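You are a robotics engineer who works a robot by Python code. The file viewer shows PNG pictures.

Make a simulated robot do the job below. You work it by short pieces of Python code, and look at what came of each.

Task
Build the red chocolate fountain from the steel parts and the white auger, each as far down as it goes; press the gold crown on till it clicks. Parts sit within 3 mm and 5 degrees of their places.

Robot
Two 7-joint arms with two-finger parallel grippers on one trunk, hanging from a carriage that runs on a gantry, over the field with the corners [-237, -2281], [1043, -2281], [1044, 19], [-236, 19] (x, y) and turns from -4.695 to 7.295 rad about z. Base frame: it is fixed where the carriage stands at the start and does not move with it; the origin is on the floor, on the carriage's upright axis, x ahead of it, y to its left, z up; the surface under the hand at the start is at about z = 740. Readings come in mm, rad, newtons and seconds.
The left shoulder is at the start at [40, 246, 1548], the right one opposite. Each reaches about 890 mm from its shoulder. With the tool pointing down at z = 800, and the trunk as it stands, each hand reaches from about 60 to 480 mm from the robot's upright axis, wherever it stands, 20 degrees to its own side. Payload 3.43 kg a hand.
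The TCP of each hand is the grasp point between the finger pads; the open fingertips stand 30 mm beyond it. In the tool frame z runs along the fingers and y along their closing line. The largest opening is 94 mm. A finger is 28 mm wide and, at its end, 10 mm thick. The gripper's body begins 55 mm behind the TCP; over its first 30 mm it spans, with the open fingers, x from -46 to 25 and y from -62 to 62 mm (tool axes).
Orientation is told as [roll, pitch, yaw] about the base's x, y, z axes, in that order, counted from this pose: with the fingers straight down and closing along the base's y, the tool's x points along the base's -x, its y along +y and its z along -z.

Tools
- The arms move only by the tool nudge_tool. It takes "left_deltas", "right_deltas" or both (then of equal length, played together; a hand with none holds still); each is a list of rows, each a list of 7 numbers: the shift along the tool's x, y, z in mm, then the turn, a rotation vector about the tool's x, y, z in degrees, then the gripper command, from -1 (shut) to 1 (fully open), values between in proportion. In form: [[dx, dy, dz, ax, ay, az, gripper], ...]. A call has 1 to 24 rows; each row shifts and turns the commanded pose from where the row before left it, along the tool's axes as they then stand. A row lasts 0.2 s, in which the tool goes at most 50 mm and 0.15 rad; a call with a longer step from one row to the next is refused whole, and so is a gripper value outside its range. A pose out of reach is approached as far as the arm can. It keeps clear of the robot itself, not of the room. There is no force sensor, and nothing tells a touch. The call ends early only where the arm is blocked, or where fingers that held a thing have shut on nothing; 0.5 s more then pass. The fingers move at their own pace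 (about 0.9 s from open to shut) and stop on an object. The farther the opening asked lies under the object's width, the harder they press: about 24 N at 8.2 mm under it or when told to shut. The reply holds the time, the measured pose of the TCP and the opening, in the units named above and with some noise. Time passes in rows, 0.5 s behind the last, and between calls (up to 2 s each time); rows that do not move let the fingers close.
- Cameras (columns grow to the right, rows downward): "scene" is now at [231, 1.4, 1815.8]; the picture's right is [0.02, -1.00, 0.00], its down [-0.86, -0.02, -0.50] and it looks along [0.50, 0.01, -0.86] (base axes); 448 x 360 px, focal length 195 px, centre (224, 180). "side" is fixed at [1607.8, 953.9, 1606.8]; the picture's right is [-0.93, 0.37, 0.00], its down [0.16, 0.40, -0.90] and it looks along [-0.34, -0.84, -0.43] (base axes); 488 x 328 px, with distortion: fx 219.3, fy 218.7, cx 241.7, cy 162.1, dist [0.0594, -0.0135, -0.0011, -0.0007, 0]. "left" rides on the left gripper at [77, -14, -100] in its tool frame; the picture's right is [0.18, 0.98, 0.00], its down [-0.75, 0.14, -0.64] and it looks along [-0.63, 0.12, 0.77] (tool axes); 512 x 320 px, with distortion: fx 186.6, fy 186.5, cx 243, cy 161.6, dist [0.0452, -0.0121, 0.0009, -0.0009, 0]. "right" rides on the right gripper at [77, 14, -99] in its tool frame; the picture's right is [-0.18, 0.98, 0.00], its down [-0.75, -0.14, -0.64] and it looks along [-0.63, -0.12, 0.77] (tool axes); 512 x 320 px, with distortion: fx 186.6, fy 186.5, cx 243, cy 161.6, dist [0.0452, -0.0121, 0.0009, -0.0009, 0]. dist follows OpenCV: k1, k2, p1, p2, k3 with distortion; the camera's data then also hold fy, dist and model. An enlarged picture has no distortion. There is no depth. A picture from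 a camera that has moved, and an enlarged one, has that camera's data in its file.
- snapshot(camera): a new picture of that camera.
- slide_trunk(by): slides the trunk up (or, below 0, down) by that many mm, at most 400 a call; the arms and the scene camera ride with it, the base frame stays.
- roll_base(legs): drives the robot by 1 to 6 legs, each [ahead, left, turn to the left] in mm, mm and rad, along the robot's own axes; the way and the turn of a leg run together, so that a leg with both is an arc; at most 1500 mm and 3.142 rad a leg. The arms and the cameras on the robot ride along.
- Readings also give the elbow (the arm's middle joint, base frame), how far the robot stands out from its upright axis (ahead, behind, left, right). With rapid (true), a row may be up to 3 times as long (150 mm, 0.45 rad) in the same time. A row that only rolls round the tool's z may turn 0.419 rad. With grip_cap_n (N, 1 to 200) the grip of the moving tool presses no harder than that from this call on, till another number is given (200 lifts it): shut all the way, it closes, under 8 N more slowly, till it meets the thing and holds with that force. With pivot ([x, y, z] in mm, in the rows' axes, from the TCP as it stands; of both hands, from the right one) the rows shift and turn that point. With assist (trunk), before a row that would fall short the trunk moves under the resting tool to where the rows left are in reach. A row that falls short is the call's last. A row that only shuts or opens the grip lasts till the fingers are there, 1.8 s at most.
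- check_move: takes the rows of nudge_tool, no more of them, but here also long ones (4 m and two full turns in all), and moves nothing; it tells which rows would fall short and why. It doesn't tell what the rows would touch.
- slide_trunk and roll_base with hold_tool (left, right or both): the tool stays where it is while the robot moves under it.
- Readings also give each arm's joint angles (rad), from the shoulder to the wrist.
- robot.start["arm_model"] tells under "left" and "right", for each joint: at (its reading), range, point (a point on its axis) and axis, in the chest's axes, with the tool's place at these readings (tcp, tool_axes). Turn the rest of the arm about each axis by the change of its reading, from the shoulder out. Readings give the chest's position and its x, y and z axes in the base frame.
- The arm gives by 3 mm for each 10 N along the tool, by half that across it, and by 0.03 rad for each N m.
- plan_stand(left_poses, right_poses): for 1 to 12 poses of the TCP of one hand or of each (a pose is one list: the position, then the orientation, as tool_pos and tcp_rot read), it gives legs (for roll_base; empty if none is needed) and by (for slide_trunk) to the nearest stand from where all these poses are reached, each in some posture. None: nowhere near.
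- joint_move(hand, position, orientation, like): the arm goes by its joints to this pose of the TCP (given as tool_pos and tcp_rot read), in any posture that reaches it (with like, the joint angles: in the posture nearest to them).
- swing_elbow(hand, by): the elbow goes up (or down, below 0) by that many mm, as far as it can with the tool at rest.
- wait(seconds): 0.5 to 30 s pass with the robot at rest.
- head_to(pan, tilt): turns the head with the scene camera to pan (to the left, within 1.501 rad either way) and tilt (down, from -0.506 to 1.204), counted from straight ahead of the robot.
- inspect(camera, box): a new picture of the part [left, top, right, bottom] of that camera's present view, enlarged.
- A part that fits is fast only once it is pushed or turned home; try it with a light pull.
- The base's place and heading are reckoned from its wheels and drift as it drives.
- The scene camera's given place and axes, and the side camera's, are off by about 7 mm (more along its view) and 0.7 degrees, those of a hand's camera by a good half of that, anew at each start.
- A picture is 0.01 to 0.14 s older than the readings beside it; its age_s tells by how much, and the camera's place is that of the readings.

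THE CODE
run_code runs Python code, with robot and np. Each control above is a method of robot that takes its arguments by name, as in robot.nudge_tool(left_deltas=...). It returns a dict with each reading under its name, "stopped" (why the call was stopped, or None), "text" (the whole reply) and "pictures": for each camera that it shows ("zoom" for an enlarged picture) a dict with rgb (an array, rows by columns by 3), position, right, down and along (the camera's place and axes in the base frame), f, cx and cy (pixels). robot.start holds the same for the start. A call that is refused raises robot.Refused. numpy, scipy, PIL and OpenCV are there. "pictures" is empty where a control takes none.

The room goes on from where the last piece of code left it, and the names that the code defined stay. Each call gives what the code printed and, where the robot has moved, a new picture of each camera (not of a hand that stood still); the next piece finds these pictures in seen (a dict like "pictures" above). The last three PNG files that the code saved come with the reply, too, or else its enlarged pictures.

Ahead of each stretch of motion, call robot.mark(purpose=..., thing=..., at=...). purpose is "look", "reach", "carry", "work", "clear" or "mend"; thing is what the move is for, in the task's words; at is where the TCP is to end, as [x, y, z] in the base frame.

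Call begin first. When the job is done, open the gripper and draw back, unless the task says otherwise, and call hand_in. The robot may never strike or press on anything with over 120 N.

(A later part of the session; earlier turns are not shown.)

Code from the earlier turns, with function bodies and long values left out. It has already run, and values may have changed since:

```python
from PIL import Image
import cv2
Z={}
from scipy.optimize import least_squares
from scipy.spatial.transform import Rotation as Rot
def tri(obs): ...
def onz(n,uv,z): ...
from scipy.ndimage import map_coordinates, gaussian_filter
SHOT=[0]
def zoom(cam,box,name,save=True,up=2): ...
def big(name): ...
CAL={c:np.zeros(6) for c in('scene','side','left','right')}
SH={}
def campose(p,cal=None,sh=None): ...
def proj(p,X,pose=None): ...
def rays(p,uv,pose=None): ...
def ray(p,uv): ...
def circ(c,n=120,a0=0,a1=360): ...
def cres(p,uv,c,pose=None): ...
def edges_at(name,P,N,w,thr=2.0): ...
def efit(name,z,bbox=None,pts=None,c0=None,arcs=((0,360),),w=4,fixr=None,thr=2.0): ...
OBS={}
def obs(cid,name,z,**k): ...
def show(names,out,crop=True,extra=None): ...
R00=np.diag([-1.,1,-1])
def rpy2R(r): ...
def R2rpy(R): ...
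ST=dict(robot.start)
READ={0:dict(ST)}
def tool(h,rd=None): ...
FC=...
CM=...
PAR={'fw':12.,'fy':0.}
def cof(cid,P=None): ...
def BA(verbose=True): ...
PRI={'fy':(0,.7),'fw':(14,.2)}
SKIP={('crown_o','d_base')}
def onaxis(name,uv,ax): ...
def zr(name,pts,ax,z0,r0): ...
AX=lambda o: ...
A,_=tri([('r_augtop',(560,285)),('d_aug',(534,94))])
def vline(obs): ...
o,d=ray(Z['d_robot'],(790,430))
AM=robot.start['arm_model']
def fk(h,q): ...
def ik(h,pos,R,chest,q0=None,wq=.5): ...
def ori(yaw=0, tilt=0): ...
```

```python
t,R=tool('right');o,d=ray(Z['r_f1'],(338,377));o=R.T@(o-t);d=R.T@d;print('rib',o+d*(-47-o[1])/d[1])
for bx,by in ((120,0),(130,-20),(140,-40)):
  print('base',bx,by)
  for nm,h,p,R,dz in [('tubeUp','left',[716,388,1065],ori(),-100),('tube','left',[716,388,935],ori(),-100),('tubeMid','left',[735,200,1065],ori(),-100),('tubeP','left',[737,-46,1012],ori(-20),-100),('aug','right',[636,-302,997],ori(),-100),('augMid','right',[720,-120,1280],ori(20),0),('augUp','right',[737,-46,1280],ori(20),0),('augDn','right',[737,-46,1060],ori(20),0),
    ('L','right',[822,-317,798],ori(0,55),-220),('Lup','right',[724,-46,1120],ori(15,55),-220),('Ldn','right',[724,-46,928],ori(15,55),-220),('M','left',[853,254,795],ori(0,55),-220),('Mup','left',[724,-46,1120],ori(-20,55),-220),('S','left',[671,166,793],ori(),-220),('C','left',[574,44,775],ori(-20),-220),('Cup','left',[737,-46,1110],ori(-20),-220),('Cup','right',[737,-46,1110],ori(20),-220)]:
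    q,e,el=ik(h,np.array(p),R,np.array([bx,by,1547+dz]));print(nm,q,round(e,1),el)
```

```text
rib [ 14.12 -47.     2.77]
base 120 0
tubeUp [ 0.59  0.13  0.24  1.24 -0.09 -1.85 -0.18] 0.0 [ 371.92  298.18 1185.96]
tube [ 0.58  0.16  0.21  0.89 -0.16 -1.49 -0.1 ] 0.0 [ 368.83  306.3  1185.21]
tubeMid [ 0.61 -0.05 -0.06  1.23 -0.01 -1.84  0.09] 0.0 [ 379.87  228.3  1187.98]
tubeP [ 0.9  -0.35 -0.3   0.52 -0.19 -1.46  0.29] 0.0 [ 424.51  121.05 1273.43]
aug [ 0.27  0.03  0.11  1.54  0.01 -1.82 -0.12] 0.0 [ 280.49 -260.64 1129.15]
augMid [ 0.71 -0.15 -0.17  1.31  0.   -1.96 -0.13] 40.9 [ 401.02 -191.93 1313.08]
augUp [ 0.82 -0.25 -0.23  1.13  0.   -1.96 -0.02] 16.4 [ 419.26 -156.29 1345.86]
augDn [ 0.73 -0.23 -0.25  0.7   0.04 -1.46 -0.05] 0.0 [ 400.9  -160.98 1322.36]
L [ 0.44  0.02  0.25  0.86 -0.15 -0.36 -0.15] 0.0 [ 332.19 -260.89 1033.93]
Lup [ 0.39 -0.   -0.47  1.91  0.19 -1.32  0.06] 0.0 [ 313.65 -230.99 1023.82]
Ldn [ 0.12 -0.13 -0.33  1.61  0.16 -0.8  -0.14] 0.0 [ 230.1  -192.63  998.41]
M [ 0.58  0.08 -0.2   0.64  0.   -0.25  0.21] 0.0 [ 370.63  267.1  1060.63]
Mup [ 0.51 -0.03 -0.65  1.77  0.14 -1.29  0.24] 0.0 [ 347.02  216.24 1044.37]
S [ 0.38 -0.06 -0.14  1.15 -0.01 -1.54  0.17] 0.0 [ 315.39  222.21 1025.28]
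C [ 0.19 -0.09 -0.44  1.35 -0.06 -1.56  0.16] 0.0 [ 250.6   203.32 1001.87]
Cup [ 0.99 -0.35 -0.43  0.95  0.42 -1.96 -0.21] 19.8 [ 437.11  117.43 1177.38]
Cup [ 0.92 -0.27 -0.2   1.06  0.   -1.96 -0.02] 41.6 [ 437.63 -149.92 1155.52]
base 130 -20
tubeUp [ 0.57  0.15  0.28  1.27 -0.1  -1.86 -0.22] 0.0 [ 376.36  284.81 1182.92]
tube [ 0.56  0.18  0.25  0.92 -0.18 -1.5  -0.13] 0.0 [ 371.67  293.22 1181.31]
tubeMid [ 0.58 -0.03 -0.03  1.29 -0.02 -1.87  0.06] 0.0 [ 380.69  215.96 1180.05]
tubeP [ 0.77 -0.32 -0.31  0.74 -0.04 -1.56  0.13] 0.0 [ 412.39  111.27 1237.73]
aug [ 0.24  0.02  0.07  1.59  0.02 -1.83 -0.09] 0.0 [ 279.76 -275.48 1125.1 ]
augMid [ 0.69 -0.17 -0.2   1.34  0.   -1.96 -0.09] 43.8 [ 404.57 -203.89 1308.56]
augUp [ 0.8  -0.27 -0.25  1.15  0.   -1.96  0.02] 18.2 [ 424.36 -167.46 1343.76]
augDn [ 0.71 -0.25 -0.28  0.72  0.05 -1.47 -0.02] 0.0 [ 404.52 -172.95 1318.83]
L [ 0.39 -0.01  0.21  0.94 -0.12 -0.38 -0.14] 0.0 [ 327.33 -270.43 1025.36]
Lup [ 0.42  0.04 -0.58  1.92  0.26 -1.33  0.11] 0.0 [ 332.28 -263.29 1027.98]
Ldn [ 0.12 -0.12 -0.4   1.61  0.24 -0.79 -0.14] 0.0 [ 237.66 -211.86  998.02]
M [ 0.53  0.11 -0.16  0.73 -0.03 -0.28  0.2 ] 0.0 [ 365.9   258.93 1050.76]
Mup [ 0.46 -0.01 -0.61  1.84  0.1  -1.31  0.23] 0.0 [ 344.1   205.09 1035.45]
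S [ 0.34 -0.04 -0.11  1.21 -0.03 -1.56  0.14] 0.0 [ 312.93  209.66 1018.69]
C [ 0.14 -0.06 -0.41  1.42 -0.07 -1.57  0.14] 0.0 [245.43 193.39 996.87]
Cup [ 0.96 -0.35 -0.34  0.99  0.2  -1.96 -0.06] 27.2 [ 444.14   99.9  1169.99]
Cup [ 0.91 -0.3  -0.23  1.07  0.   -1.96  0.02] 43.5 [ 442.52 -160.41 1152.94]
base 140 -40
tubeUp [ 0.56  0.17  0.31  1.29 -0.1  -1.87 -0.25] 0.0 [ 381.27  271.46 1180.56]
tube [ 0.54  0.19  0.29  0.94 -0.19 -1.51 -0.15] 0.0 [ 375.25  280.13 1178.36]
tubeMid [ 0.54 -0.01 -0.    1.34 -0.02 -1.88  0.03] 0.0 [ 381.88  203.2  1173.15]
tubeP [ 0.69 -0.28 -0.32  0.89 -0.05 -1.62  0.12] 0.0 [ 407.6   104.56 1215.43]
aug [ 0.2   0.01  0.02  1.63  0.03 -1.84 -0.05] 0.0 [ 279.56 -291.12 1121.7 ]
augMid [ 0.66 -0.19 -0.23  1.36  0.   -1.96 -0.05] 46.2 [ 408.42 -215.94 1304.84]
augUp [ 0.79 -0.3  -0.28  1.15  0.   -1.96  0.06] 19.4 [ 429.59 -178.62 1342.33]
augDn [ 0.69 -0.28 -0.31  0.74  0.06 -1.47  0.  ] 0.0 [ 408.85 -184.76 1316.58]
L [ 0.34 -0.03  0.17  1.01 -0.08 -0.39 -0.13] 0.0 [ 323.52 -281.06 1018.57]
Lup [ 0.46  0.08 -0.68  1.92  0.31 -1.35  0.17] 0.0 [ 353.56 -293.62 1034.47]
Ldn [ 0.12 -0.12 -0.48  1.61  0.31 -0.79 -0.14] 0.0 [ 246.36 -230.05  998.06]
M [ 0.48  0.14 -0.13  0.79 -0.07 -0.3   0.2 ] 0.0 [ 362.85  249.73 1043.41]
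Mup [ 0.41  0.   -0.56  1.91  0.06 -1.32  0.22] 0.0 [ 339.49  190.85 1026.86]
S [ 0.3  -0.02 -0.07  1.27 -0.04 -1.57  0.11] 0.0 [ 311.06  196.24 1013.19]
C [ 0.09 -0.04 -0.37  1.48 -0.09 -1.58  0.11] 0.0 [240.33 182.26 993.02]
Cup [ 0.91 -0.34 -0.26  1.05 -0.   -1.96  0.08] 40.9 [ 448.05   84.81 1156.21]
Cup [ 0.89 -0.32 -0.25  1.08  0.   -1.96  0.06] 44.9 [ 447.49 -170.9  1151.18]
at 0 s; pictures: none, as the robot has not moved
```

```python
def upd(r,show=True):
    ST.update({k:v for k,v in r.items() if k!='pictures'});SHOT[0]+=1;READ[SHOT[0]]=dict(ST)
    if show:
        print('shot',SHOT[0],'stopped',r['stopped'],'t',r.get('time'),'chest',ST['chest position'],'base',ST['robot x, y, heading'])
        for h in('left','right'): print(' ',h,ST[h+'_tool_pos'],np.degrees(ST[h+'_tcp_rot']),ST[h+'_opening'],np.array(ST[h+'_joint angles']))
    return r
robot.mark(purpose='reach',thing='steel tube',at=[554,101,1036])
r=upd(robot.roll_base(legs=[[115,-46,0]]));print(r['text'])
if not r['stopped']:
    r=upd(robot.slide_trunk(by=-80,hold_tool='left'));print(r['text'])
```

```text
shot 1 stopped None t 1.5 chest [115.9, -45.9, 1547.0] base [112.0, -42.4, 0.004]
  left [556.3, 101.9, 1036.0] [ 0.   -0.06  0.  ] 93.9 [ 0.05 -0.01 -0.25  1.64  0.02 -1.7   0.23]
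  right [674.7, -361.9, 1104.5] [0.06 0.   0.06] 93.9 [ 0.41  0.05  0.12  1.37  0.   -1.78 -0.13]
time: 1.5
left_tool_pos: [556.3, 101.9, 1036.0]
left_tcp_rot: [0.0, -0.001, 0.0]
left_opening: 93.9
left_joint angles: [0.051, -0.01, -0.248, 1.644, 0.023, -1.696, 0.225]
left_elbow: [203.9, 186.2, 1211.7]
right_tool_pos: [674.7, -361.9, 1104.5]
right_tcp_rot: [0.001, 0.0, 0.001]
right_opening: 93.9
right_joint angles: [0.405, 0.052, 0.122, 1.374, 0.002, -1.782, -0.134]
right_elbow: [316.6, -313.9, 1249.4]
trunk travel left (down, up): [-781.0, 0.0]
robot x, y, heading: [112.0, -42.4, 0.004]
stands out: [604.0, 94.0, 304.0, 378.0]
chest position: [115.9, -45.9, 1547.0]
chest axes: [[1.0, 0.0, 0.0001], [0.0, 1.0, -0.0001], [-0.0001, 0.0001, 1.0]]
head pan, tilt: [0.019, 1.044]
shot 2 stopped None t 2.9 chest [115.6, -46.2, 1502.3] base [112.4, -42.6, 0.004]
  left [556.4, 101.9, 1036.5] [ 0.   -0.06  0.  ] 93.9 [ 0.07 -0.01 -0.25  1.76  0.02 -1.83  0.23]
  right [675.6, -363.2, 1058.1] [0.06 0.   0.06] 93.9 [ 0.41  0.05  0.12  1.38  0.   -1.78 -0.13]
time: 2.9
left_tool_pos: [556.4, 101.9, 1036.5]
left_tcp_rot: [0.0, -0.001, 0.0]
left_opening: 93.9
left_joint angles: [0.065, -0.012, -0.248, 1.761, 0.016, -1.826, 0.232]
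left_elbow: [205.5, 188.2, 1162.4]
left hand out of reach, approached as far as the arm can: row 1
right_tool_pos: [675.6, -363.2, 1058.1]
right_tcp_rot: [0.001, 0.0, 0.001]
right_opening: 93.9
right_joint angles: [0.405, 0.052, 0.122, 1.375, 0.0, -1.782, -0.134]
right_elbow: [315.2, -313.7, 1197.9]
trunk travel left (down, up): [-734.0, 47.0]
robot x, y, heading: [112.4, -42.6, 0.004]
stands out: [604.0, 94.0, 304.0, 378.0]
chest position: [115.6, -46.2, 1502.3]
chest axes: [[1.0, 0.0, 0.0001], [0.0, 1.0, 0.0], [-0.0001, 0.0, 1.0]]
head pan, tilt: [0.019, 1.044]
at 3 s; pictures: scene, right, left, side
```

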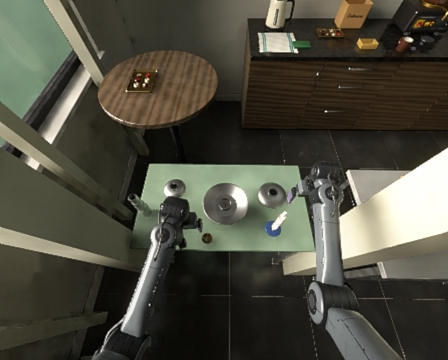

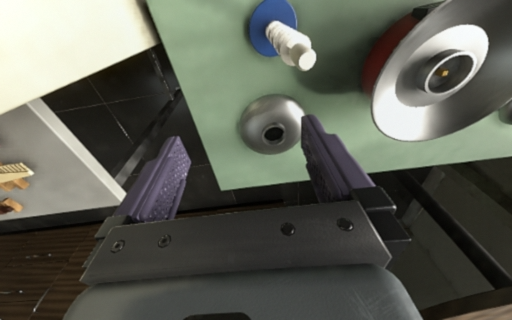

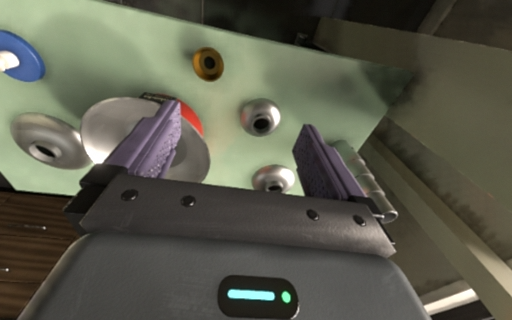

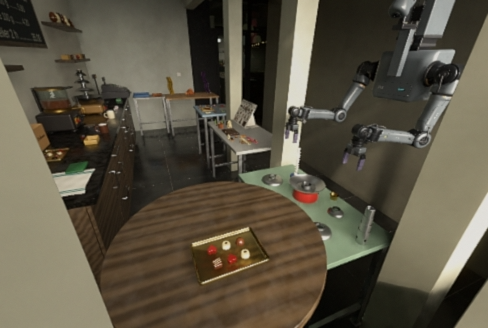

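```python
def rawproj(p,X):
    o,R=campose(p);q=(np.atleast_2d(X)-o)@R
    K=np.array([[p['f'],0,p['cx']],[0,p.get('fy',p['f']),p['cy']],[0,0,1]])
    return cv2.projectPoints(q,np.zeros(3),np.zeros(3),K,np.array(p.get('dist',np.zeros(5)),float))[0][:,0]
def look(cam,X,name,save=False,m=1.25):
    p=robot.snapshot(camera=cam)['pictures'][cam];p['cam']=cam;p['shot']=SHOT[0]
    H,W=p['rgb'].shape[:2];U=rawproj(p,X);lo=U.min(0);hi=U.max(0);c=(lo+hi)/2
    s=min(1,max(((hi-lo)*m/[W,H]).max(),1/5.95));w,h=W*s,H*s
    l=np.clip(c[0]-w/2,0,W-w);t=np.clip(c[1]-h/2,0,H-h)
    return zoom(cam,[l,t,l+w,t+h],name,save)
def gradim(name):
    p=Z[name]
    if 'gx' not in p:
        im=big(name).astype(float);p['gx']=gaussian_filter(im,(1.2,1.2,0),order=(0,1,0));p['gy']=gaussian_filter(im,(1.2,1.2,0),order=(1,0,0))
    return p['gx'],p['gy']
def bestshift(name,P,N,rng):
    gx,gy=gradim(name);H,W=gx.shape[:2];best=(-1,0,0)
    for dx in range(-rng,rng+1):
        for dy in range(-rng,rng+1):
            u=(P[:,0]+dx).astype(int);v=(P[:,1]+dy).astype(int);ok=(u>1)&(v>1)&(u<W-2)&(v<H-2)
            s=np.minimum(np.linalg.norm(gx[v[ok],u[ok]]*N[ok,:1]+gy[v[ok],u[ok]]*N[ok,1:],axis=1),12).sum()
            if s>best[0]: best=(s,dx,dy)
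    return np.array(best[1:])
def cPN(p,c,arcs):
    P=np.vstack([proj(p,circ(c,max(4,int((b-a)/4)),a,b)) for a,b in arcs]);P2=np.vstack([proj(p,circ(c,max(4,int((b-a)/4)),a+.1,b+.1)) for a,b in arcs])
    T=P2-P;T/=np.linalg.norm(T,axis=1)[:,None];return P,np.c_[T[:,1],-T[:,0]]
def auto(cam,cids,arcs=((0,360),),rng=16,name=None):
    if name is None:
        name=f'{cam}{SHOT[0]}_{cids[0]}';look(cam,np.vstack([circ(cof(c),24) for c in cids]),name)
    p=Z[name];PN=[cPN(p,cof(c),arcs) for c in cids]
    s=bestshift(name,np.vstack([a for a,b in PN]),np.vstack([b for a,b in PN]),rng)
    for c,(P,N) in zip(cids,PN): obs(c,name,cof(c)[2],pts=P+s,arcs=arcs,w=3)
    return name
ns=[auto('right',['sock_i','sock_o']),auto('right',['L_i','L_o']),auto('left',['L_i','L_o']),auto('left',['S_i','S_o']),auto('left',['crown_i','crown_o']),
auto('scene',['sock_i','floor']),auto('scene',['L_i','L_o']),auto('scene',['M_i']),auto('scene',['crown_o']),auto('scene',['T_top'])]
show(ns,'o1')
look('right',[[737,-46,822]],'r2_peg',True)
look('left',[[716,388,947],[716,388,740],[716,420,947]],'l2_tube',True)
```

```text
sock_i right2_sock_i [738.5  -46.56 838.38  28.4 ] 89 0.36
sock_o right2_sock_i [738.48 -46.57 838.38  32.03] 90 0.5
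L_i right2_L_i [ 836.84 -317.51  781.86   24.4 ] 77 0.29
L_o right2_L_i [ 836.82 -317.52  781.86   28.42] 85 0.4
L_i left2_L_i [ 836.67 -317.23  781.86   24.51] 89 0.32
L_o left2_L_i [ 836.62 -317.14  781.86   28.5 ] 79 0.4
S_i left2_S_i [671.35 167.3  774.91  18.37] 83 0.38
S_o left2_S_i [671.37 167.25 774.91  22.43] 71 0.42
crown_i left2_crown_i [573.91  44.94 771.87  24.97] 84 0.34
crown_o left2_crown_i [573.89  44.91 771.87  28.01] 90 0.28
sock_i scene2_sock_i [736.93 -46.43 838.38  28.45] 72 0.44
floor scene2_sock_i [736.81 -46.42 816.39  61.77] 81 0.38
L_i scene2_L_i [ 835.18 -317.27  781.86   24.2 ] 90 0.26
L_o scene2_L_i [ 835.12 -317.16  781.86   28.45] 85 0.43
M_i scene2_M_i [866.54 254.53 778.44  21.12] 83 0.3
crown_o scene2_crown_o [573.8   43.9  771.87  27.83] 80 0.3
T_top scene2_T_top [716.74 388.02 946.95  17.46] 67 0.49
at 3 s; pictures: o1.png, r2_peg.png, l2_tube.png
```

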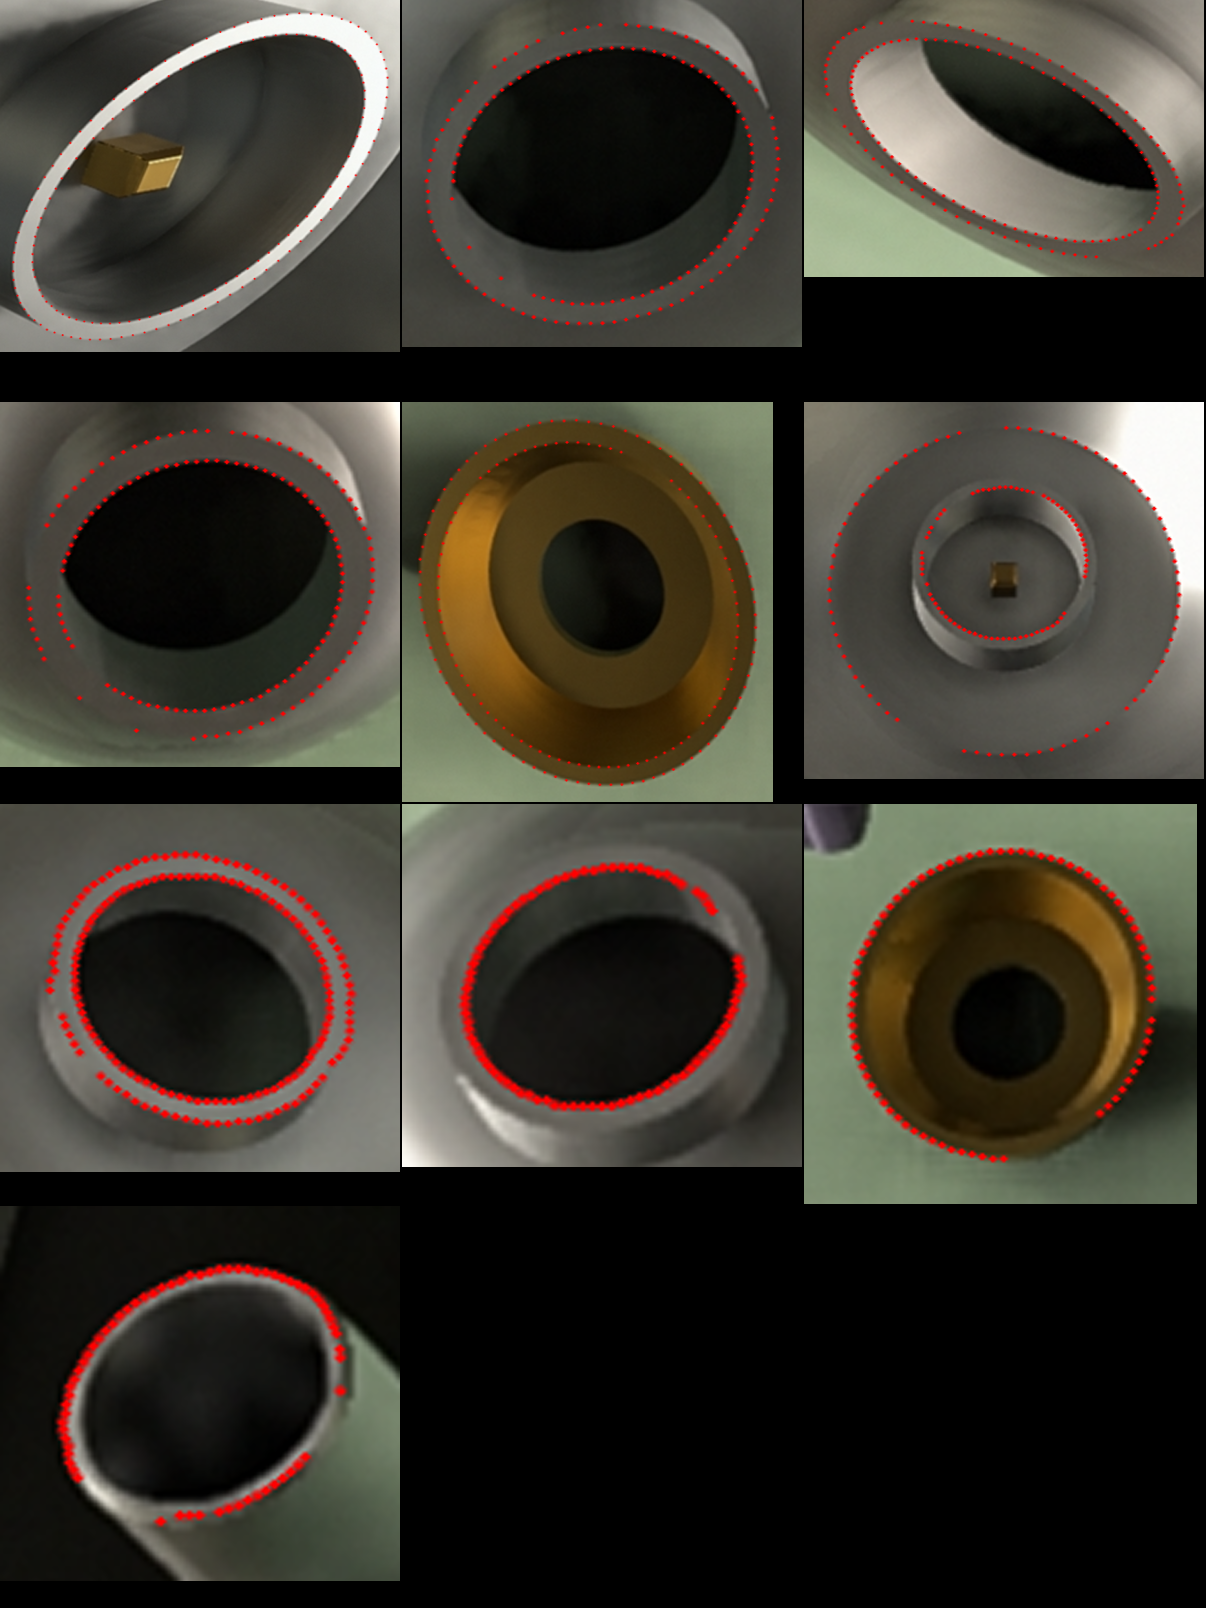

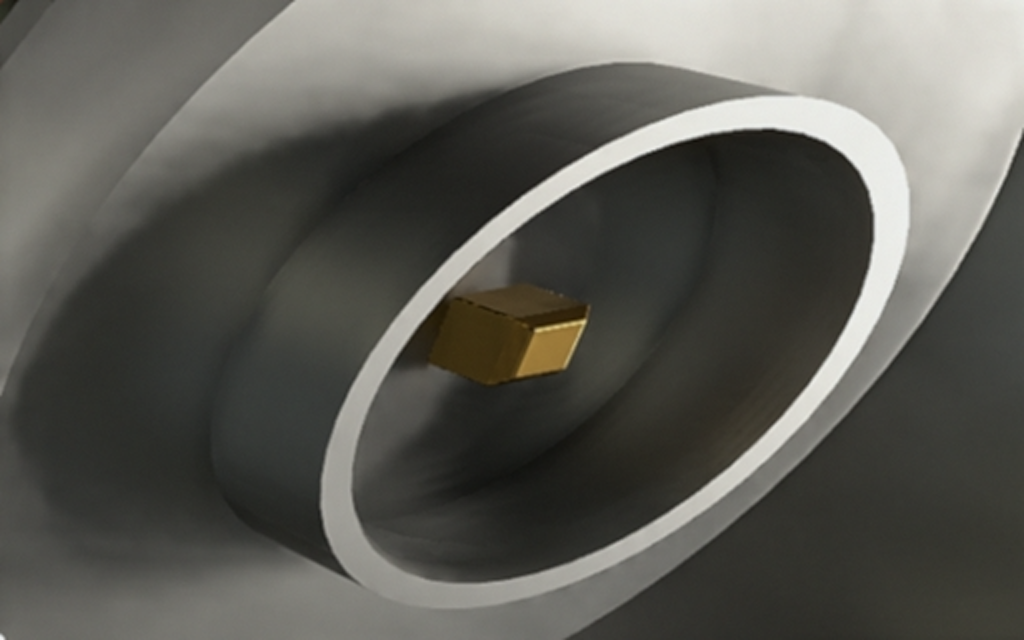

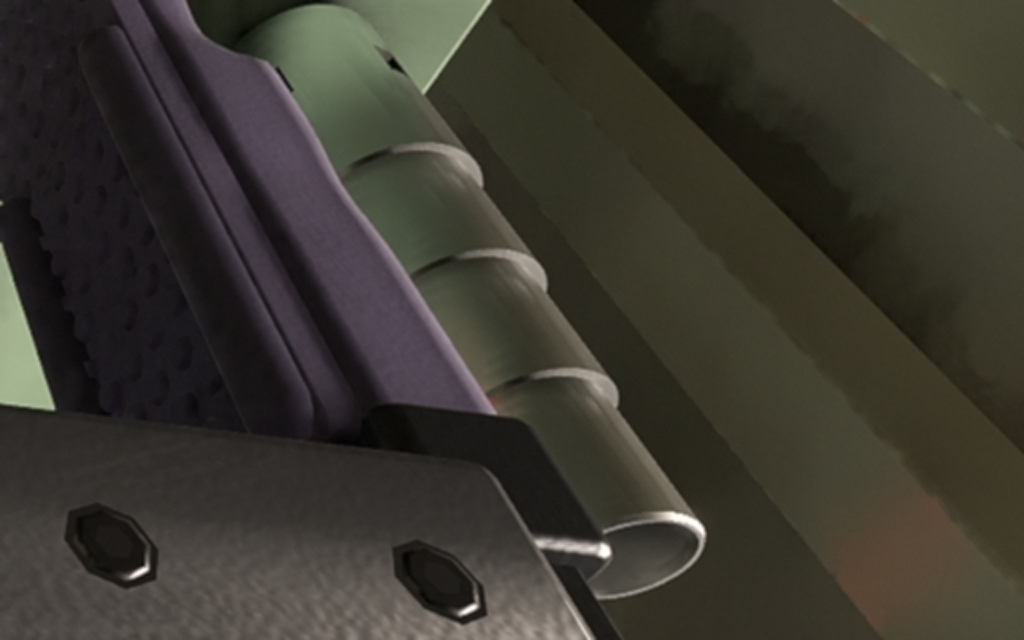

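```python
for s,nl,nr,nsn in((0,'l_small','r_sock','s_base'),(2,'left2_S_i','right2_L_i','scene2_L_i')):
    rd=READ[s];print('scene',Z[nsn]['position'],np.array(rd['chest position']),Z[nsn]['position']-rd['chest position'])
    for h,n in(('left',nl),('right',nr)):
        t,R=tool(h,rd);p,Rf,_=fk(h,rd[h+'_joint angles'])
        print(s,h,'tool-fk',t-p,'cam in tool',R.T@(Z[n]['position']-t),'rot',Rot.from_matrix(R@Rf.T).as_rotvec()*1000, 'camrot',Rot.from_matrix(R.T@Z[n]['R0']).as_rotvec()*1000,Rot.from_matrix(Rf.T@Z[n]['R0']).as_rotvec()*1000)
rd=READ[1]
for h in('left','right'): print(tool(h,rd)[0]-fk(h,rd[h+'_joint angles'])[0])
```

```text
scene [ 231.     1.4 1815.8] [  -1.4   -0.3 1547.2] [232.4   1.7 268.6]
0 left tool-fk [  -0.29   -0.8  1548.22] cam in tool [ 75.9  -14.5  -98.28] rot [-0.04 -1.07  0.42] camrot [-578.47 -480.01 1326.63] [-579.25 -480.77 1325.98]
0 right tool-fk [  -0.     -1.12 1548.57] cam in tool [ 78.69  14.98 -98.59] rot [0.03 0.34 1.66] camrot [-504.02 -610.53 1676.2 ] [-504.13 -609.69 1674.69]
scene [ 347.3  -44.7 1768.8] [ 115.6  -46.2 1502.3] [231.7   1.5 266.5]
2 left tool-fk [ 117.37  -45.77 1501.16] cam in tool [ 78.2  -14.3  -98.88] rot [-0.11  0.04  0.82] camrot [-579.87 -480.48 1324.85] [-579.9  -480.23 1324.05]
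2 right tool-fk [ 117.05  -48.08 1501.11] cam in tool [ 78.68  15.48 -99.68] rot [ 0.58  1.28 -0.29] camrot [-505.43 -611.77 1675.7 ] [-504.68 -610.47 1676.4 ]
[ 117.21  -46.   1548.62]
[ 116.3   -46.72 1547.87]
at 3 s; pictures: none, as the robot has not moved
```

```python
MNT={'left':(np.array([77.,-14.3,-99.4]),Rot.from_rotvec([-.5793,-.4804,1.3254]).as_matrix()),'right':(np.array([77.3,14.3,-99.2]),Rot.from_rotvec([-.5046,-.6106,1.6757]).as_matrix())}
FUS={}
def fuse(h,s,p,scenepos):
    rd=READ[s];t,R=tool(h,rd);pf,Rf,_=fk(h,rd[h+'_joint angles']);pf=pf+np.array(scenepos)-[231,1.4,267.8]
    U,_,Vt=np.linalg.svd(np.c_[p['right'],p['down'],p['along']]);Rc=U@Vt@MNT[h][1].T
    tc=np.array(p.get('pos_raw',p['position']))-Rc@MNT[h][0]
    Rm=Rot.from_matrix([R,Rc]).mean().as_matrix();tm=(t+tc)/2;d=pf-tm
    if np.linalg.norm(d)<2.2: tm=tm+.5*d
    FUS[(h,s)]=(tm,Rm);return d
def fixpic(p):
    if p['cam'] in MNT:
        p.setdefault('pos_raw',p['position']);t,R=FUS[(p['cam'],p['shot'])]
        p['position']=t+R@MNT[p['cam']][0];p['R0']=R@MNT[p['cam']][1]
for s,nl,nr,nsn in((0,'l_small','r_sock','s_base'),(2,'left2_S_i','right2_L_i','scene2_L_i')):
    print(fuse('left',s,Z[nl],Z[nsn]['position']),fuse('right',s,Z[nr],Z[nsn]['position']))
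for p in Z.values(): fixpic(p)
def zoom(cam,box,name,save=True,up=2):
    r=robot.inspect(camera=cam,box=[int(round(b)) for b in box])
    p=r['pictures']['zoom']; p['cam']=cam; p['shot']=SHOT[0]; Z[name]=p; fixpic(p)
    if save: Image.fromarray(big(name)).save(name+'.png')
    return p
def upd(r,show=True):
    ST.update({k:v for k,v in r.items() if k!='pictures'});SHOT[0]+=1;READ[SHOT[0]]=dict(ST)
    sp=robot.snapshot(camera='scene')['pictures']['scene']['position']
    if show: print('shot',SHOT[0],'stopped',r['stopped'],'t',r.get('time'),'chest',sp-[231,1.4,267.8])
    for h in('left','right'):
        d=fuse(h,SHOT[0],robot.snapshot(camera=h)['pictures'][h],sp);t,R=FUS[(h,SHOT[0])]
        if show: print(' ',h,t,np.degrees(R2rpy(R)),'open',ST[h+'_opening'],'q',np.array(ST[h+'_joint angles']),'fk-read',d)
    for l in r['text'].split('\n'):
        if not any(l.startswith(k+':') for k in robot.start): print('  !',l)
    return r
def BA(verbose=True):
    use=[(k,v) for k,v in OBS.items() if k[0] in CM and k not in SKIP]
    for (cid,n),(c,E) in use:
        o,z=CM[cid]
        for k,v in zip(('x'+o,'y'+o,z,'r'+cid),c): PAR.setdefault(k,v)
    keys=list(PAR);cams=list(CAL)
    shots=sorted({(Z[n]['cam'],Z[n]['shot']) for (cid,n),_ in use if Z[n]['cam']!='side'})
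    def unpack(x):
        P=dict(zip(keys,x));i=len(keys)
        cal={c:x[i+6*j:i+6*j+6] for j,c in enumerate(cams)};i+=24
        sh={s:x[i+6*j:i+6*j+6] for j,s in enumerate(shots)}
        return P,cal,sh
    cache={}
    def f(x,det=False):
        P,cal,sh=unpack(x);r=[]
        for (cid,n),(c,E) in use:
            p=Z[n];cc=cof(cid,P);key=np.r_[cc,cal[p['cam']]+sh.get((p['cam'],p['shot']),0)].tobytes()
            if cache.get((cid,n),(None,))[0]!=key: cache[(cid,n)]=(key,cres(p,E[::3],cc,campose(p,cal,sh)))
            e=cache[(cid,n)][1];r.append(e*np.sqrt(5/len(e)))
            if det and np.sqrt(np.mean(e**2))>1: print('  ',cid,n,round(float(np.sqrt(np.mean(e**2))),2))
        for n,h,sx,sy,uv in FC:
            rd=READ[Z[n]['shot']];t,R=FUS[(h,Z[n]['shot'])]
            e=proj(Z[n],t+R@[sx*P['fw'],sy*(rd[h+'_opening']/2+P['fy']),30],campose(Z[n],cal,{}))[0]-uv
            r.append(e/3.)
            if det and abs(e).max()>4: print('  ',n,e)
        for c in cams: r.append(cal[c]/(np.array([5,5,8,9,9,9]) if c in('scene','side') else np.array([2.5,2.5,4,5,5,5])))
        for s in shots: r.append(sh[s]/(np.array([.3,.3,.3,.5,.5,.5]) if s[0]=='scene' else np.array([.5,.5,.5,1,1,1])))
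        for k,(m,s) in PRI.items(): r.append([(P[k]-m)/s])
        return np.concatenate(r)
    x0=np.r_[[PAR[k] for k in keys],np.concatenate([CAL[c] for c in cams]),np.concatenate([SH.get(s,np.zeros(6)) for s in shots])]
    s=least_squares(f,x0,method='trf',x_scale='jac');P,cal,sh=unpack(s.x);PAR.update(P);CAL.update(cal);SH.update(sh)
    sd=np.sqrt(np.diag(np.linalg.pinv(s.jac.T@s.jac)))
    if verbose:
        f(s.x,True);print('cost',s.cost);print(', '.join(f'{k}={PAR[k]:.1f}({sd[i]:.1f})' for i,k in enumerate(keys)));print(CAL);print({k:v for k,v in SH.items() if k[1]>=SHOT[0]-1})
obs('T_top','l2_tube',947,pts=[(610,527),(640,514),(680,512),(706,537),(680,575),(620,597)],arcs=((-30,180),))
BA()
from scipy.spatial.transform import Slerp
from scipy.interpolate import PchipInterpolator
def pose(h): return FUS[(h,SHOT[0])]
def mkrows(start,wps,grip,step=40,astep=7.5,n=None,ease=True):
    P=np.array([start[0]]+[w[0] for w in wps],float);Rs=Rot.from_matrix([start[1]]+[w[1] for w in wps])
    seg=np.maximum(np.linalg.norm(np.diff(P,axis=0),axis=1)/step,np.degrees((Rs[:-1].inv()*Rs[1:]).magnitude())/astep)+1e-6
    s=np.r_[0,np.cumsum(seg)];n=n or int(np.ceil(s[-1]+(1.2 if ease and s[-1]>1 else 0)))
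    w=np.ones(n)
    if ease and n>2: w[0]=.55;w[-1]=.45
    u=np.clip(np.cumsum(w)/w.sum()*s[-1],0,s[-1])
    Q=PchipInterpolator(s,P)(u);RR=Slerp(s,Rs)(u).as_matrix()
    rows=[];p,R=start
    g=np.broadcast_to(grip,(n,)) if np.ndim(grip)==0 else np.interp(u,s[-1]*np.linspace(0,1,len(grip)),grip)
    for q,Rq,gg in zip(Q,RR,g):
        rows.append([*map(float,R.T@(q-p)),*map(float,np.degrees(Rot.from_matrix(R.T@Rq).as_rotvec())),float(gg)]);p,R=q,Rq
    return rows
gr=lambda mm:float(np.clip(mm/47-1,-1,1))
T=AX('T');B=AX('B')
rows=mkrows(pose('left'),[([T[0]-5,T[1]-20,1010],ori()),([T[0],T[1],995],ori())],gr(75))
print(len(rows),robot.check_move(left_deltas=rows)['text'])
rows2=mkrows(pose('left'),[([T[0],T[1],995],ori()),([T[0],T[1],942],ori()),([T[0],T[1],1075],ori()),([B[0],B[1],1075],ori(-20)),([B[0],B[1],1018],ori(-20))],1,step=60,n=24)
print(robot.check_move(left_deltas=rows2)['text'])
```

```text
[-0.22  0.94  0.38] [ 0.72  0.81 -0.25]
[-0.49 -0.36  0.08] [-0.11  1.42 -0.4 ]
T_top l2_tube [718.26 387.56 947.    19.97] 41 0.6
   T_top d_tube 1.59
   T_top scene2_T_top 1.98
   T_top l2_tube 3.63
   r_f2 [ 0.41 -4.51]
cost 89.11830326472263
fw=13.8(0.1), fy=0.7(0.2), xB=737.1(0.6), yB=-46.1(0.4), zsock=838.4(0.8), rsock_o=32.0(0.1), rsock_i=28.4(0.1), zfloor=816.5(0.9), rfloor=61.8(0.1), xC=574.1(0.6), yC=44.7(0.4), zC=772.0(0.8), rcrown_o=28.0(0.1), rcrown_i=24.9(0.1), xL=834.7(0.8), yL=-316.6(0.5), zL=781.9(1.0), rL_i=24.3(0.1), rL_o=28.3(0.1), xM=866.9(0.9), yM=254.5(0.7), zM=778.8(1.0), rM_i=21.3(0.1), rM_o=25.4(0.1), xS=671.6(0.7), yS=166.5(0.5), zS=775.2(0.9), rS_i=18.3(0.1), rS_o=22.4(0.1), xT=718.0(0.8), yT=387.7(0.8), zT=947.1(0.9), rT_top=18.3(0.1)
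{'scene': array([  2.57,  -2.61,  -7.26, -12.91,  -0.24,   5.13]), 'side': array([-2.05,  4.65,  7.99, -2.86,  6.5 , -3.96]), 'left': array([ 0.94,  3.  , -1.27, -3.3 ,  1.71,  1.63]), 'right': array([ 2.3 , -5.9 , -2.33,  2.62, -1.27, -3.37])}
{('left', 2): array([ 0.07, -0.34, -0.18,  0.35,  0.05,  0.31]), ('right', 2): array([-0.02,  0.09, -0.27,  0.2 ,  0.21,  0.15]), ('scene', 2): array([ 0.  ,  0.03,  0.05, -0.04,  0.01, -0.04])}
10 every row is in reach
every row is in reach
at 3 s; pictures: scene, side
```

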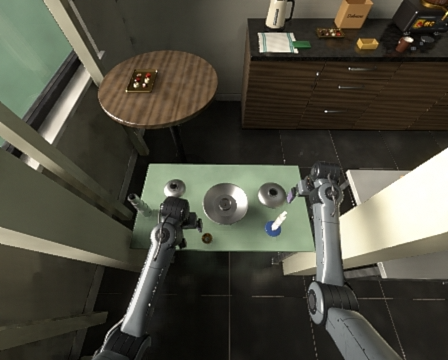

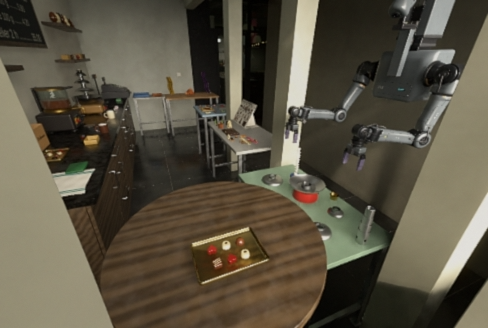

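```python
del OBS[('T_top','l2_tube')];BA(False);T=AX('T');print(T,PAR['zT'])
CMD={h:pose(h) for h in('left','right')};GRIP={'left':1.,'right':1.}
def go(h,wps,grip=None,start=None,cap=None,extra=(),**k):
    grip=GRIP[h] if grip is None else grip
    rows=mkrows(start or CMD[h],wps,grip,**k)+list(extra)
    kw={h+'_deltas':rows}
    if cap: kw['grip_cap_n']=cap
    r=upd(robot.nudge_tool(**kw));CMD[h]=(np.array(wps[-1][0],float),wps[-1][1]);GRIP[h]=rows[-1][6]
    print('  rows',len(rows),'meas-cmd',pose(h)[0]-CMD[h][0],np.degrees(Rot.from_matrix(pose(h)[1]@CMD[h][1].T).as_rotvec()))
    return r
robot.mark(purpose='reach',thing='steel tube',at=[float(T[0]),float(T[1]),942])
go('left',[([T[0]-8,T[1]-25,1008],ori()),([T[0],T[1],990],ori())],[1,gr(70)])
look('left',circ([T[0],T[1],947,22],24),'l3_t',True)
```

```text
[716.9  388.18] 946.9329004975584
shot 3 stopped None t 5.2 chest [ 116.3  -46.1 1500.7]
  left [717.95 387.03 989.46] [ 0.07  0.02 -0.16] open 71.3 q [ 0.66  0.24  0.24  0.74 -0.24 -1.43 -0.1 ] fk-read [ 0.51 -0.49  0.17]
  right [ 674.91 -361.83 1057.84] [ 0.05 -0.04  0.05] open 93.9 q [ 0.41  0.05  0.12  1.38  0.   -1.78 -0.13] fk-read [-0.11  1.21 -0.31]
  ! left joints allow a turn about the tool's z of: [3.665, -4.189]
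  rows 10 meas-cmd [ 1.04 -1.15 -0.54] [ 0.07  0.02 -0.16]
at 5 s; pictures: scene, left, side, l3_t.png
```

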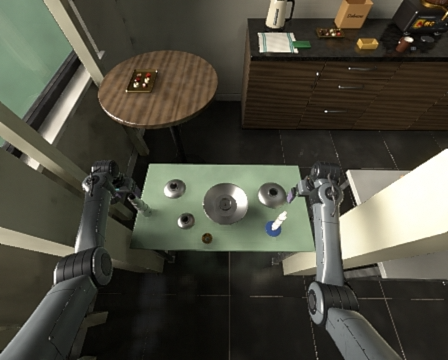

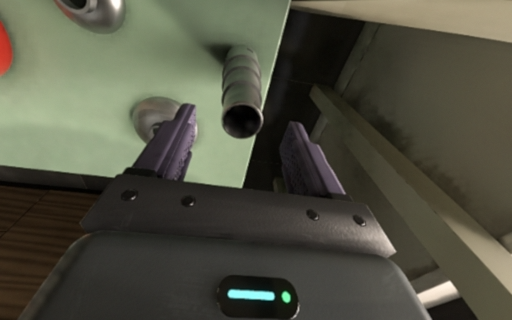

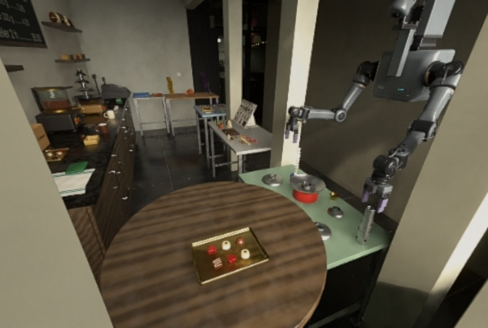

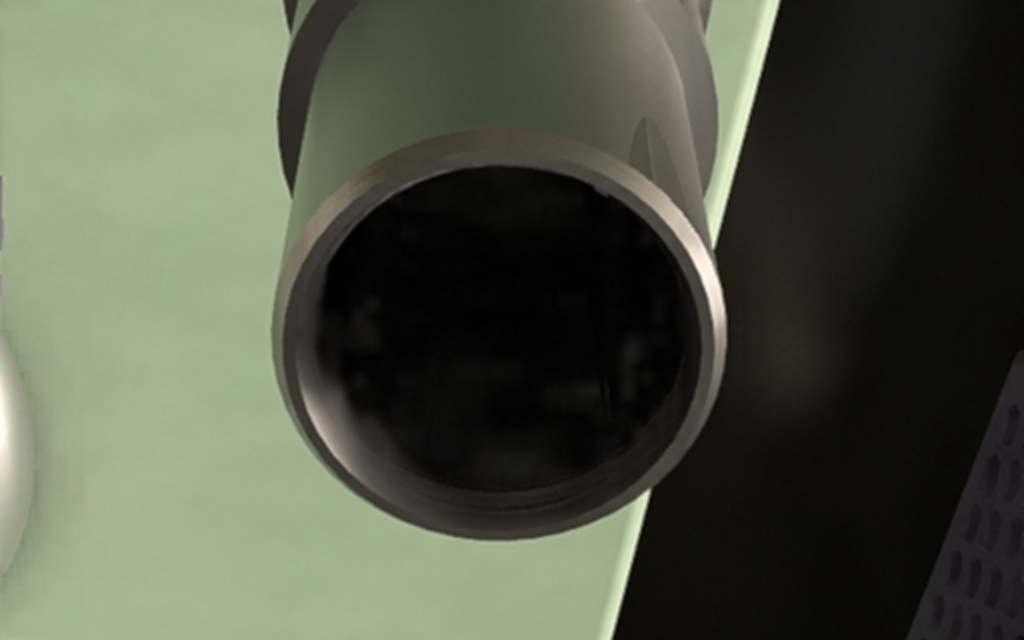

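```python
obs('T_i','l3_t',947,bbox=[297,166,702,529],arcs=((90,270),))
obs('T_top','l3_t',946,bbox=[272,128,728,541])
look('left',np.vstack([circ([T[0],T[1],740,27],24),circ([T[0],T[1],903,21],24)]),'l3_steps',True,m=1.05)
p=Z['l3_steps']
for cid,z,r in(('T3',903,20.6),('T2',861,23.6),('T1',817.5,26.6),('T0',740,26.6)):
    print(cid,proj(p,circ([T[0],T[1],z,r],4)[1:]).round().tolist())
auto('scene',['S_i']);
show(['l3_t'],'o1')
```

```text
T_i l3_t [718.18 387.95 947.    15.57] 39 0.57
T_top l3_t [718.18 387.62 946.    17.97] 84 0.42
T3 [[669.0, 499.0], [544.0, 305.0], [352.0, 442.0]]
T2 [[666.0, 389.0], [542.0, 190.0], [354.0, 331.0]]
T1 [[663.0, 304.0], [541.0, 101.0], [356.0, 245.0]]
T0 [[634.0, 192.0], [535.0, 22.0], [385.0, 141.0]]
S_i scene3_S_i [671.56 166.31 774.82  18.16] 86 0.28
at 5 s; pictures: l3_steps.png, o1.png
```

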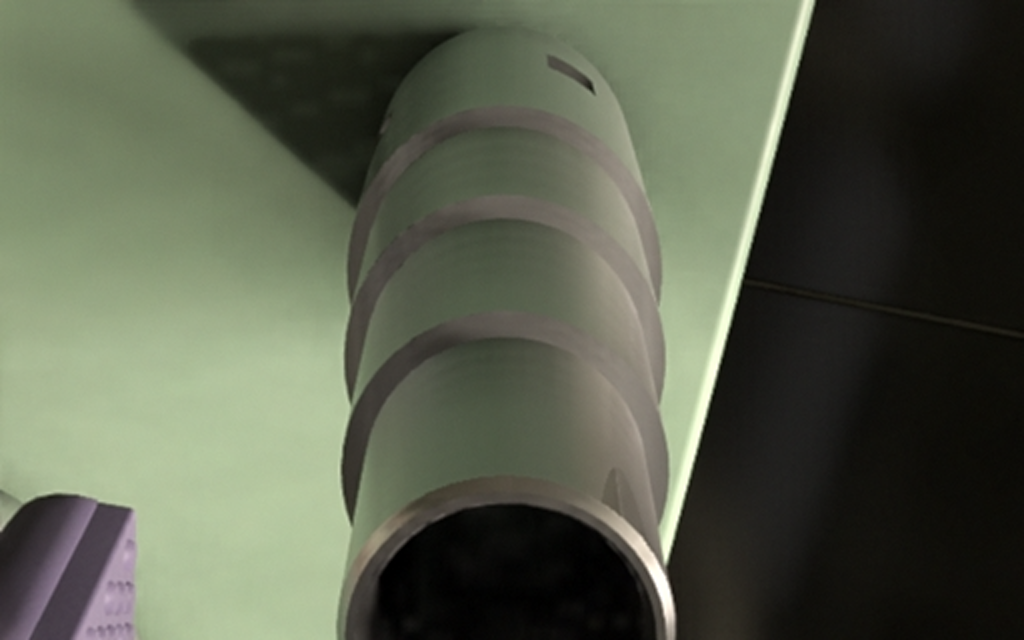

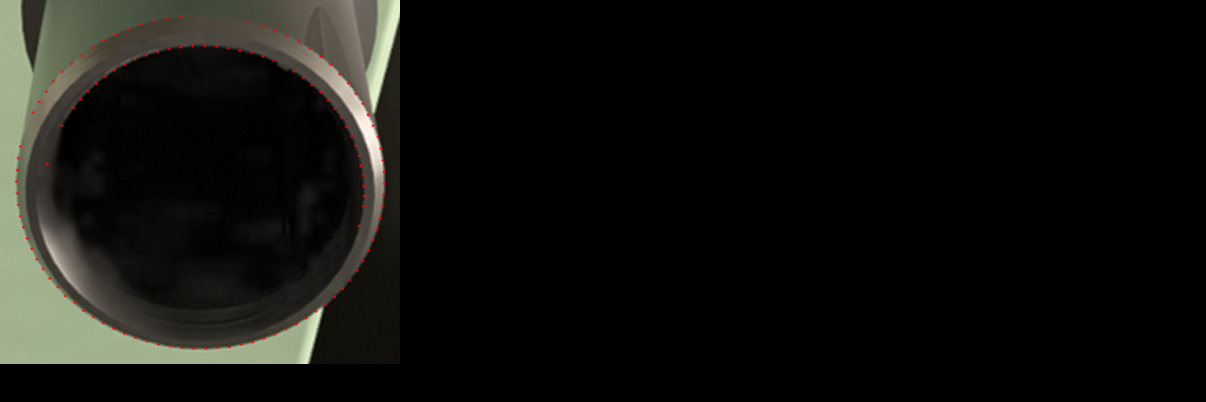

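```python
ar=((100,260),)
obs('T3','l3_steps',903,pts=[(343,465),(375,372),(440,324),(505,312),(590,335),(650,397),(669,470)],arcs=ar)
obs('T3i','l3_steps',903,pts=[(378,412),(430,357),(503,337),(580,360),(628,412)],arcs=((115,245),))
obs('T2','l3_steps',861,pts=[(345,355),(378,257),(440,209),(505,196),(590,220),(648,283),(666,360)],arcs=ar)
obs('T2i','l3_steps',861,pts=[(378,298),(430,240),(503,219),(580,242),(630,298)],arcs=((115,245),))
obs('T1','l3_steps',817.5,pts=[(347,265),(380,168),(440,120),(505,106),(590,133),(645,196),(662,270)],arcs=ar)
obs('T1i','l3_steps',817.5,pts=[(378,205),(430,148),(503,127),(580,150),(630,208)],arcs=((115,245),))
for k in '123': CM['T'+k]=('T','zT'+k);CM['T'+k+'i']=('T','zT'+k)
SKIP|={('T_top','scene2_T_top'),('T_top','d_tube')}
BA()
```

```text
T3 l3_steps [718.39 387.56 903.    20.94] 28 0.46
T3i l3_steps [718.58 387.56 903.    18.1 ] 29 0.4
T2 l3_steps [718.54 387.39 861.    24.07] 32 0.37
T2i l3_steps [718.56 387.5  861.    21.04] 29 0.35
T1 l3_steps [718.37 387.33 817.5   26.9 ] 33 0.43
T1i l3_steps [718.7  387.29 817.5   24.2 ] 28 0.41
   r_f2 [ 0.61 -4.64]
cost 39.54475106360736
fw=13.8(0.1), fy=0.7(0.3), xB=737.1(0.6), yB=-46.1(0.4), zsock=838.2(0.8), rsock_o=32.0(0.1), rsock_i=28.4(0.1), zfloor=816.2(0.9), rfloor=61.8(0.1), xC=574.2(0.5), yC=44.6(0.4), zC=771.9(0.9), rcrown_o=27.9(0.1), rcrown_i=24.9(0.1), xL=834.8(0.8), yL=-316.8(0.5), zL=781.4(1.0), rL_i=24.3(0.1), rL_o=28.3(0.1), xM=867.1(0.8), yM=254.4(0.6), zM=778.5(1.0), rM_i=21.3(0.1), rM_o=25.4(0.1), xS=671.8(0.6), yS=166.4(0.4), zS=775.0(0.9), rS_i=18.3(0.1), rS_o=22.4(0.1), xT=718.3(1.1), yT=388.1(0.6), zT=945.4(1.8), rT_top=18.0(0.2), zT3=903.0(2.3), rT3=21.0(0.3), rT3i=18.0(0.2), zT2=861.3(2.9), rT2=24.0(0.3), rT2i=21.0(0.3), zT1=817.6(3.5), rT1=26.9(0.3), rT1i=24.0(0.3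)
{'scene': array([  2.06,  -0.94,  -7.04, -11.55,   0.18,   5.18]), 'side': array([-1.08,  2.19,  5.85, -4.15,  5.51, -2.7 ]), 'left': array([ 0.76,  3.05, -1.14, -2.89,  2.63,  2.65]), 'right': array([ 2.34, -5.87, -2.17,  3.01, -1.6 , -3.03])}
{('left', 2): array([-0.15, -0.15, -0.06,  0.41, -0.49,  0.18]), ('right', 2): array([-0.09,  0.03, -0.3 ,  0.31,  0.13,  0.1 ]), ('scene', 2): array([ 0.01, -0.01, -0.04,  0.03,  0.07, -0.01]), ('left', 3): array([ 0.32, -0.1 , -0.12, -0.01,  0.92,  0.64]), ('scene', 3): array([-0.04,  0.02, -0.02, -0.06, -0.12,  0.01])}
at 5 s; pictures: none, as the robot has not moved
```

```python
PRI.update({'rT3':(21,.1),'rT2':(24,.1),'rT_top':(18,.1)})
go('left',[([718.2,387.7,941],ori())],gr(55),start=pose('left'),step=25,extra=[[0,0,0,0,0,0,-1]])
look('left',np.vstack([circ([718,388,740,27],24),circ([718,388,947,21],24)]),'l4',True,m=1.1)
look('side',np.vstack([circ([718,388,740,27],24),circ([718,388,990,21],24)]),'d4',True,m=1.1)
```

```text
shot 4 stopped None t 7.4 chest [ 116.3  -46.1 1500.6]
  left [716.91 388.29 939.75] [0.16 0.1  0.28] open 35.2 q [ 0.78  0.26  0.17  0.39 -0.17 -1.2  -0.15] fk-read [0.63 0.14 1.59]
  right [ 674.85 -361.9  1057.78] [ 0.05 -0.03  0.05] open 93.9 q [ 0.41  0.05  0.12  1.38  0.   -1.78 -0.13] fk-read [ 0.    1.36 -0.39]
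  ! left joints allow a turn about the tool's z of: [2.967, -3.665]
  rows 5 meas-cmd [-1.29  0.59 -1.25] [0.16 0.1  0.28]
at 7 s; pictures: scene, left, side, l4.png, d4.png
```

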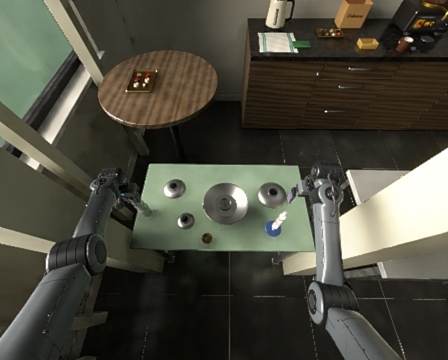

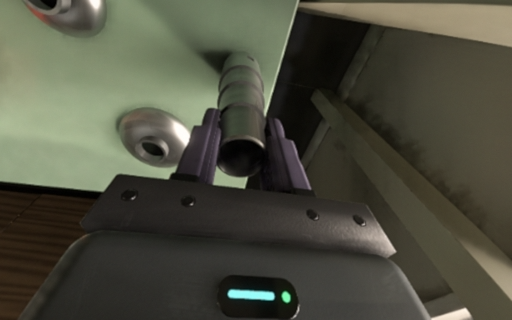

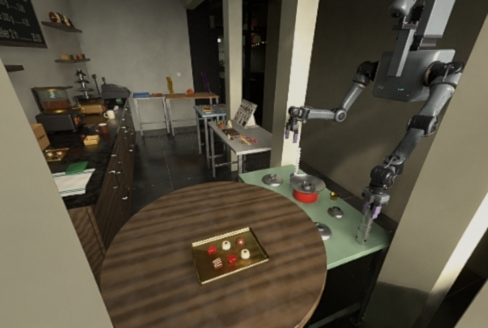

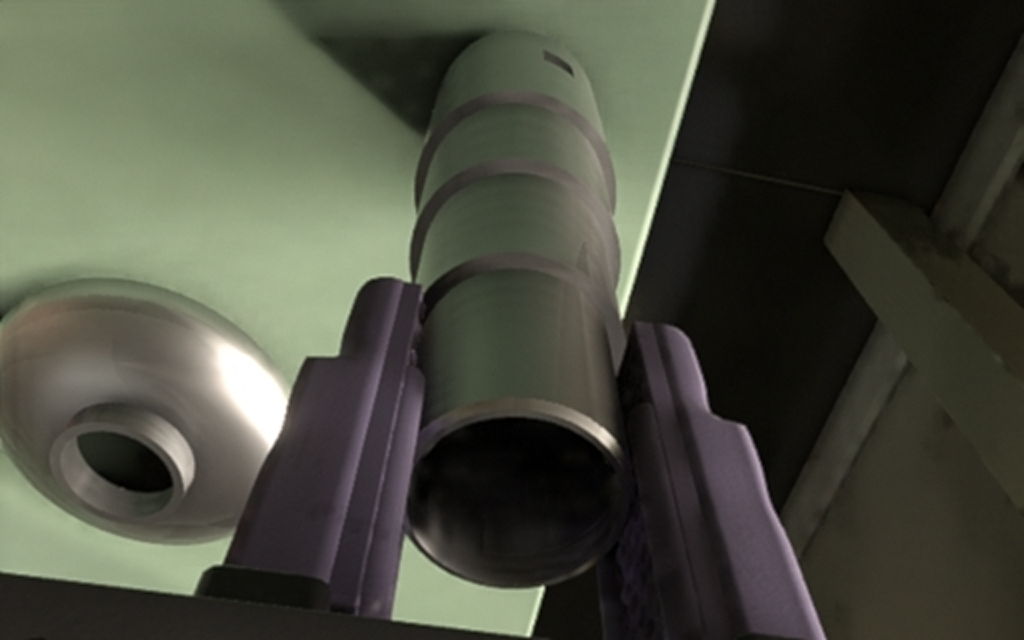

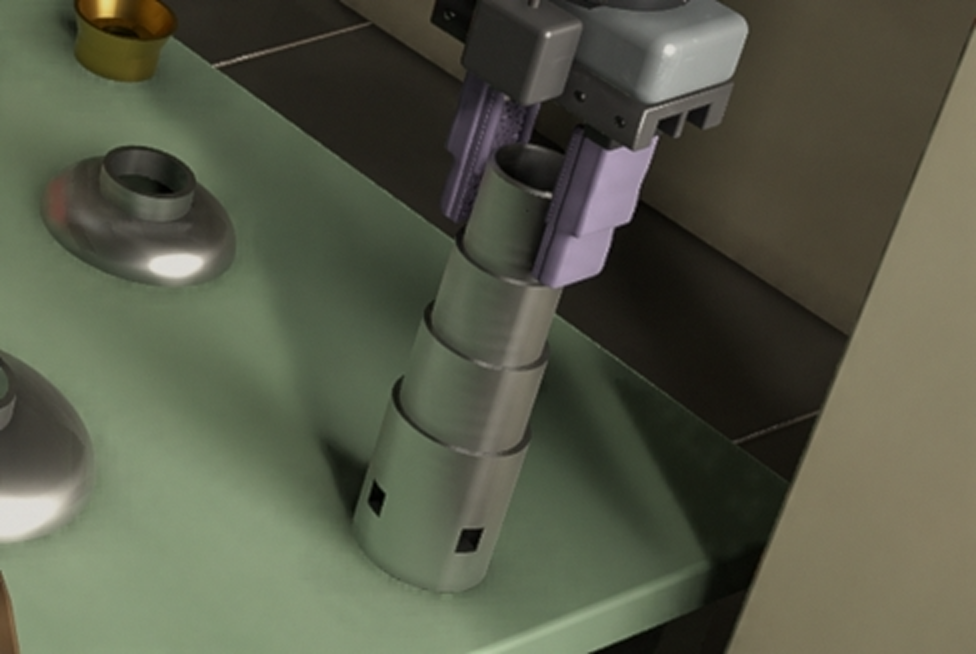

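```python
auto('left',['M_i','M_o'])
B=AX('B');CMD['left']=(np.array([717.3,388.1,940.2]),ori())
wps=[([717.3,388,985],ori()),([722,330,1065],ori(-3)),([730,130,1080],ori(-12)),([B[0]-.8,B[1]+15,1068],ori(-20)),([B[0]-.8,B[1],1048],ori(-20))]
print(robot.check_move(left_deltas=mkrows(CMD['left'],wps,-1,step=36))['text'])
robot.mark(purpose='carry',thing='steel tube',at=[float(B[0]),float(B[1]),1017])
go('left',wps,-1,step=36)
X=np.vstack([circ([*B,816,33],24),circ([*B,900,33],24)])
look('right',X,'r5',True,m=1.1);look('side',X,'d5',True);look('left',X,'l5',True);look('scene',X,'s5')
```

```text
M_i left4_M_i [866.48 256.19 778.48  21.28] 87 0.33
M_o left4_M_i [866.44 256.21 778.48  25.21] 76 0.4
every row is in reach
shot 5 stopped None t 11.1 chest [ 116.2  -46.1 1500.6]
  left [ 738.28  -45.47 1047.62] [ -0.03  -0.07 -19.99] open 34.7 q [ 0.81 -0.28 -0.27  0.63 -0.15 -1.48  0.18] fk-read [-0.19  0.22  1.77]
  right [ 674.7  -361.88 1057.73] [ 0.04 -0.02  0.05] open 93.9 q [ 0.41  0.05  0.12  1.38  0.   -1.78 -0.13] fk-read [ 0.11  1.33 -0.29]
  ! left joints allow a turn about the tool's z of: [3.665, -1.396]
  rows 16 meas-cmd [ 1.96  0.67 -0.38] [-0.05 -0.06  0.01]
at 11 s; pictures: scene, left, side, r5.png, d5.png, l5.png
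```

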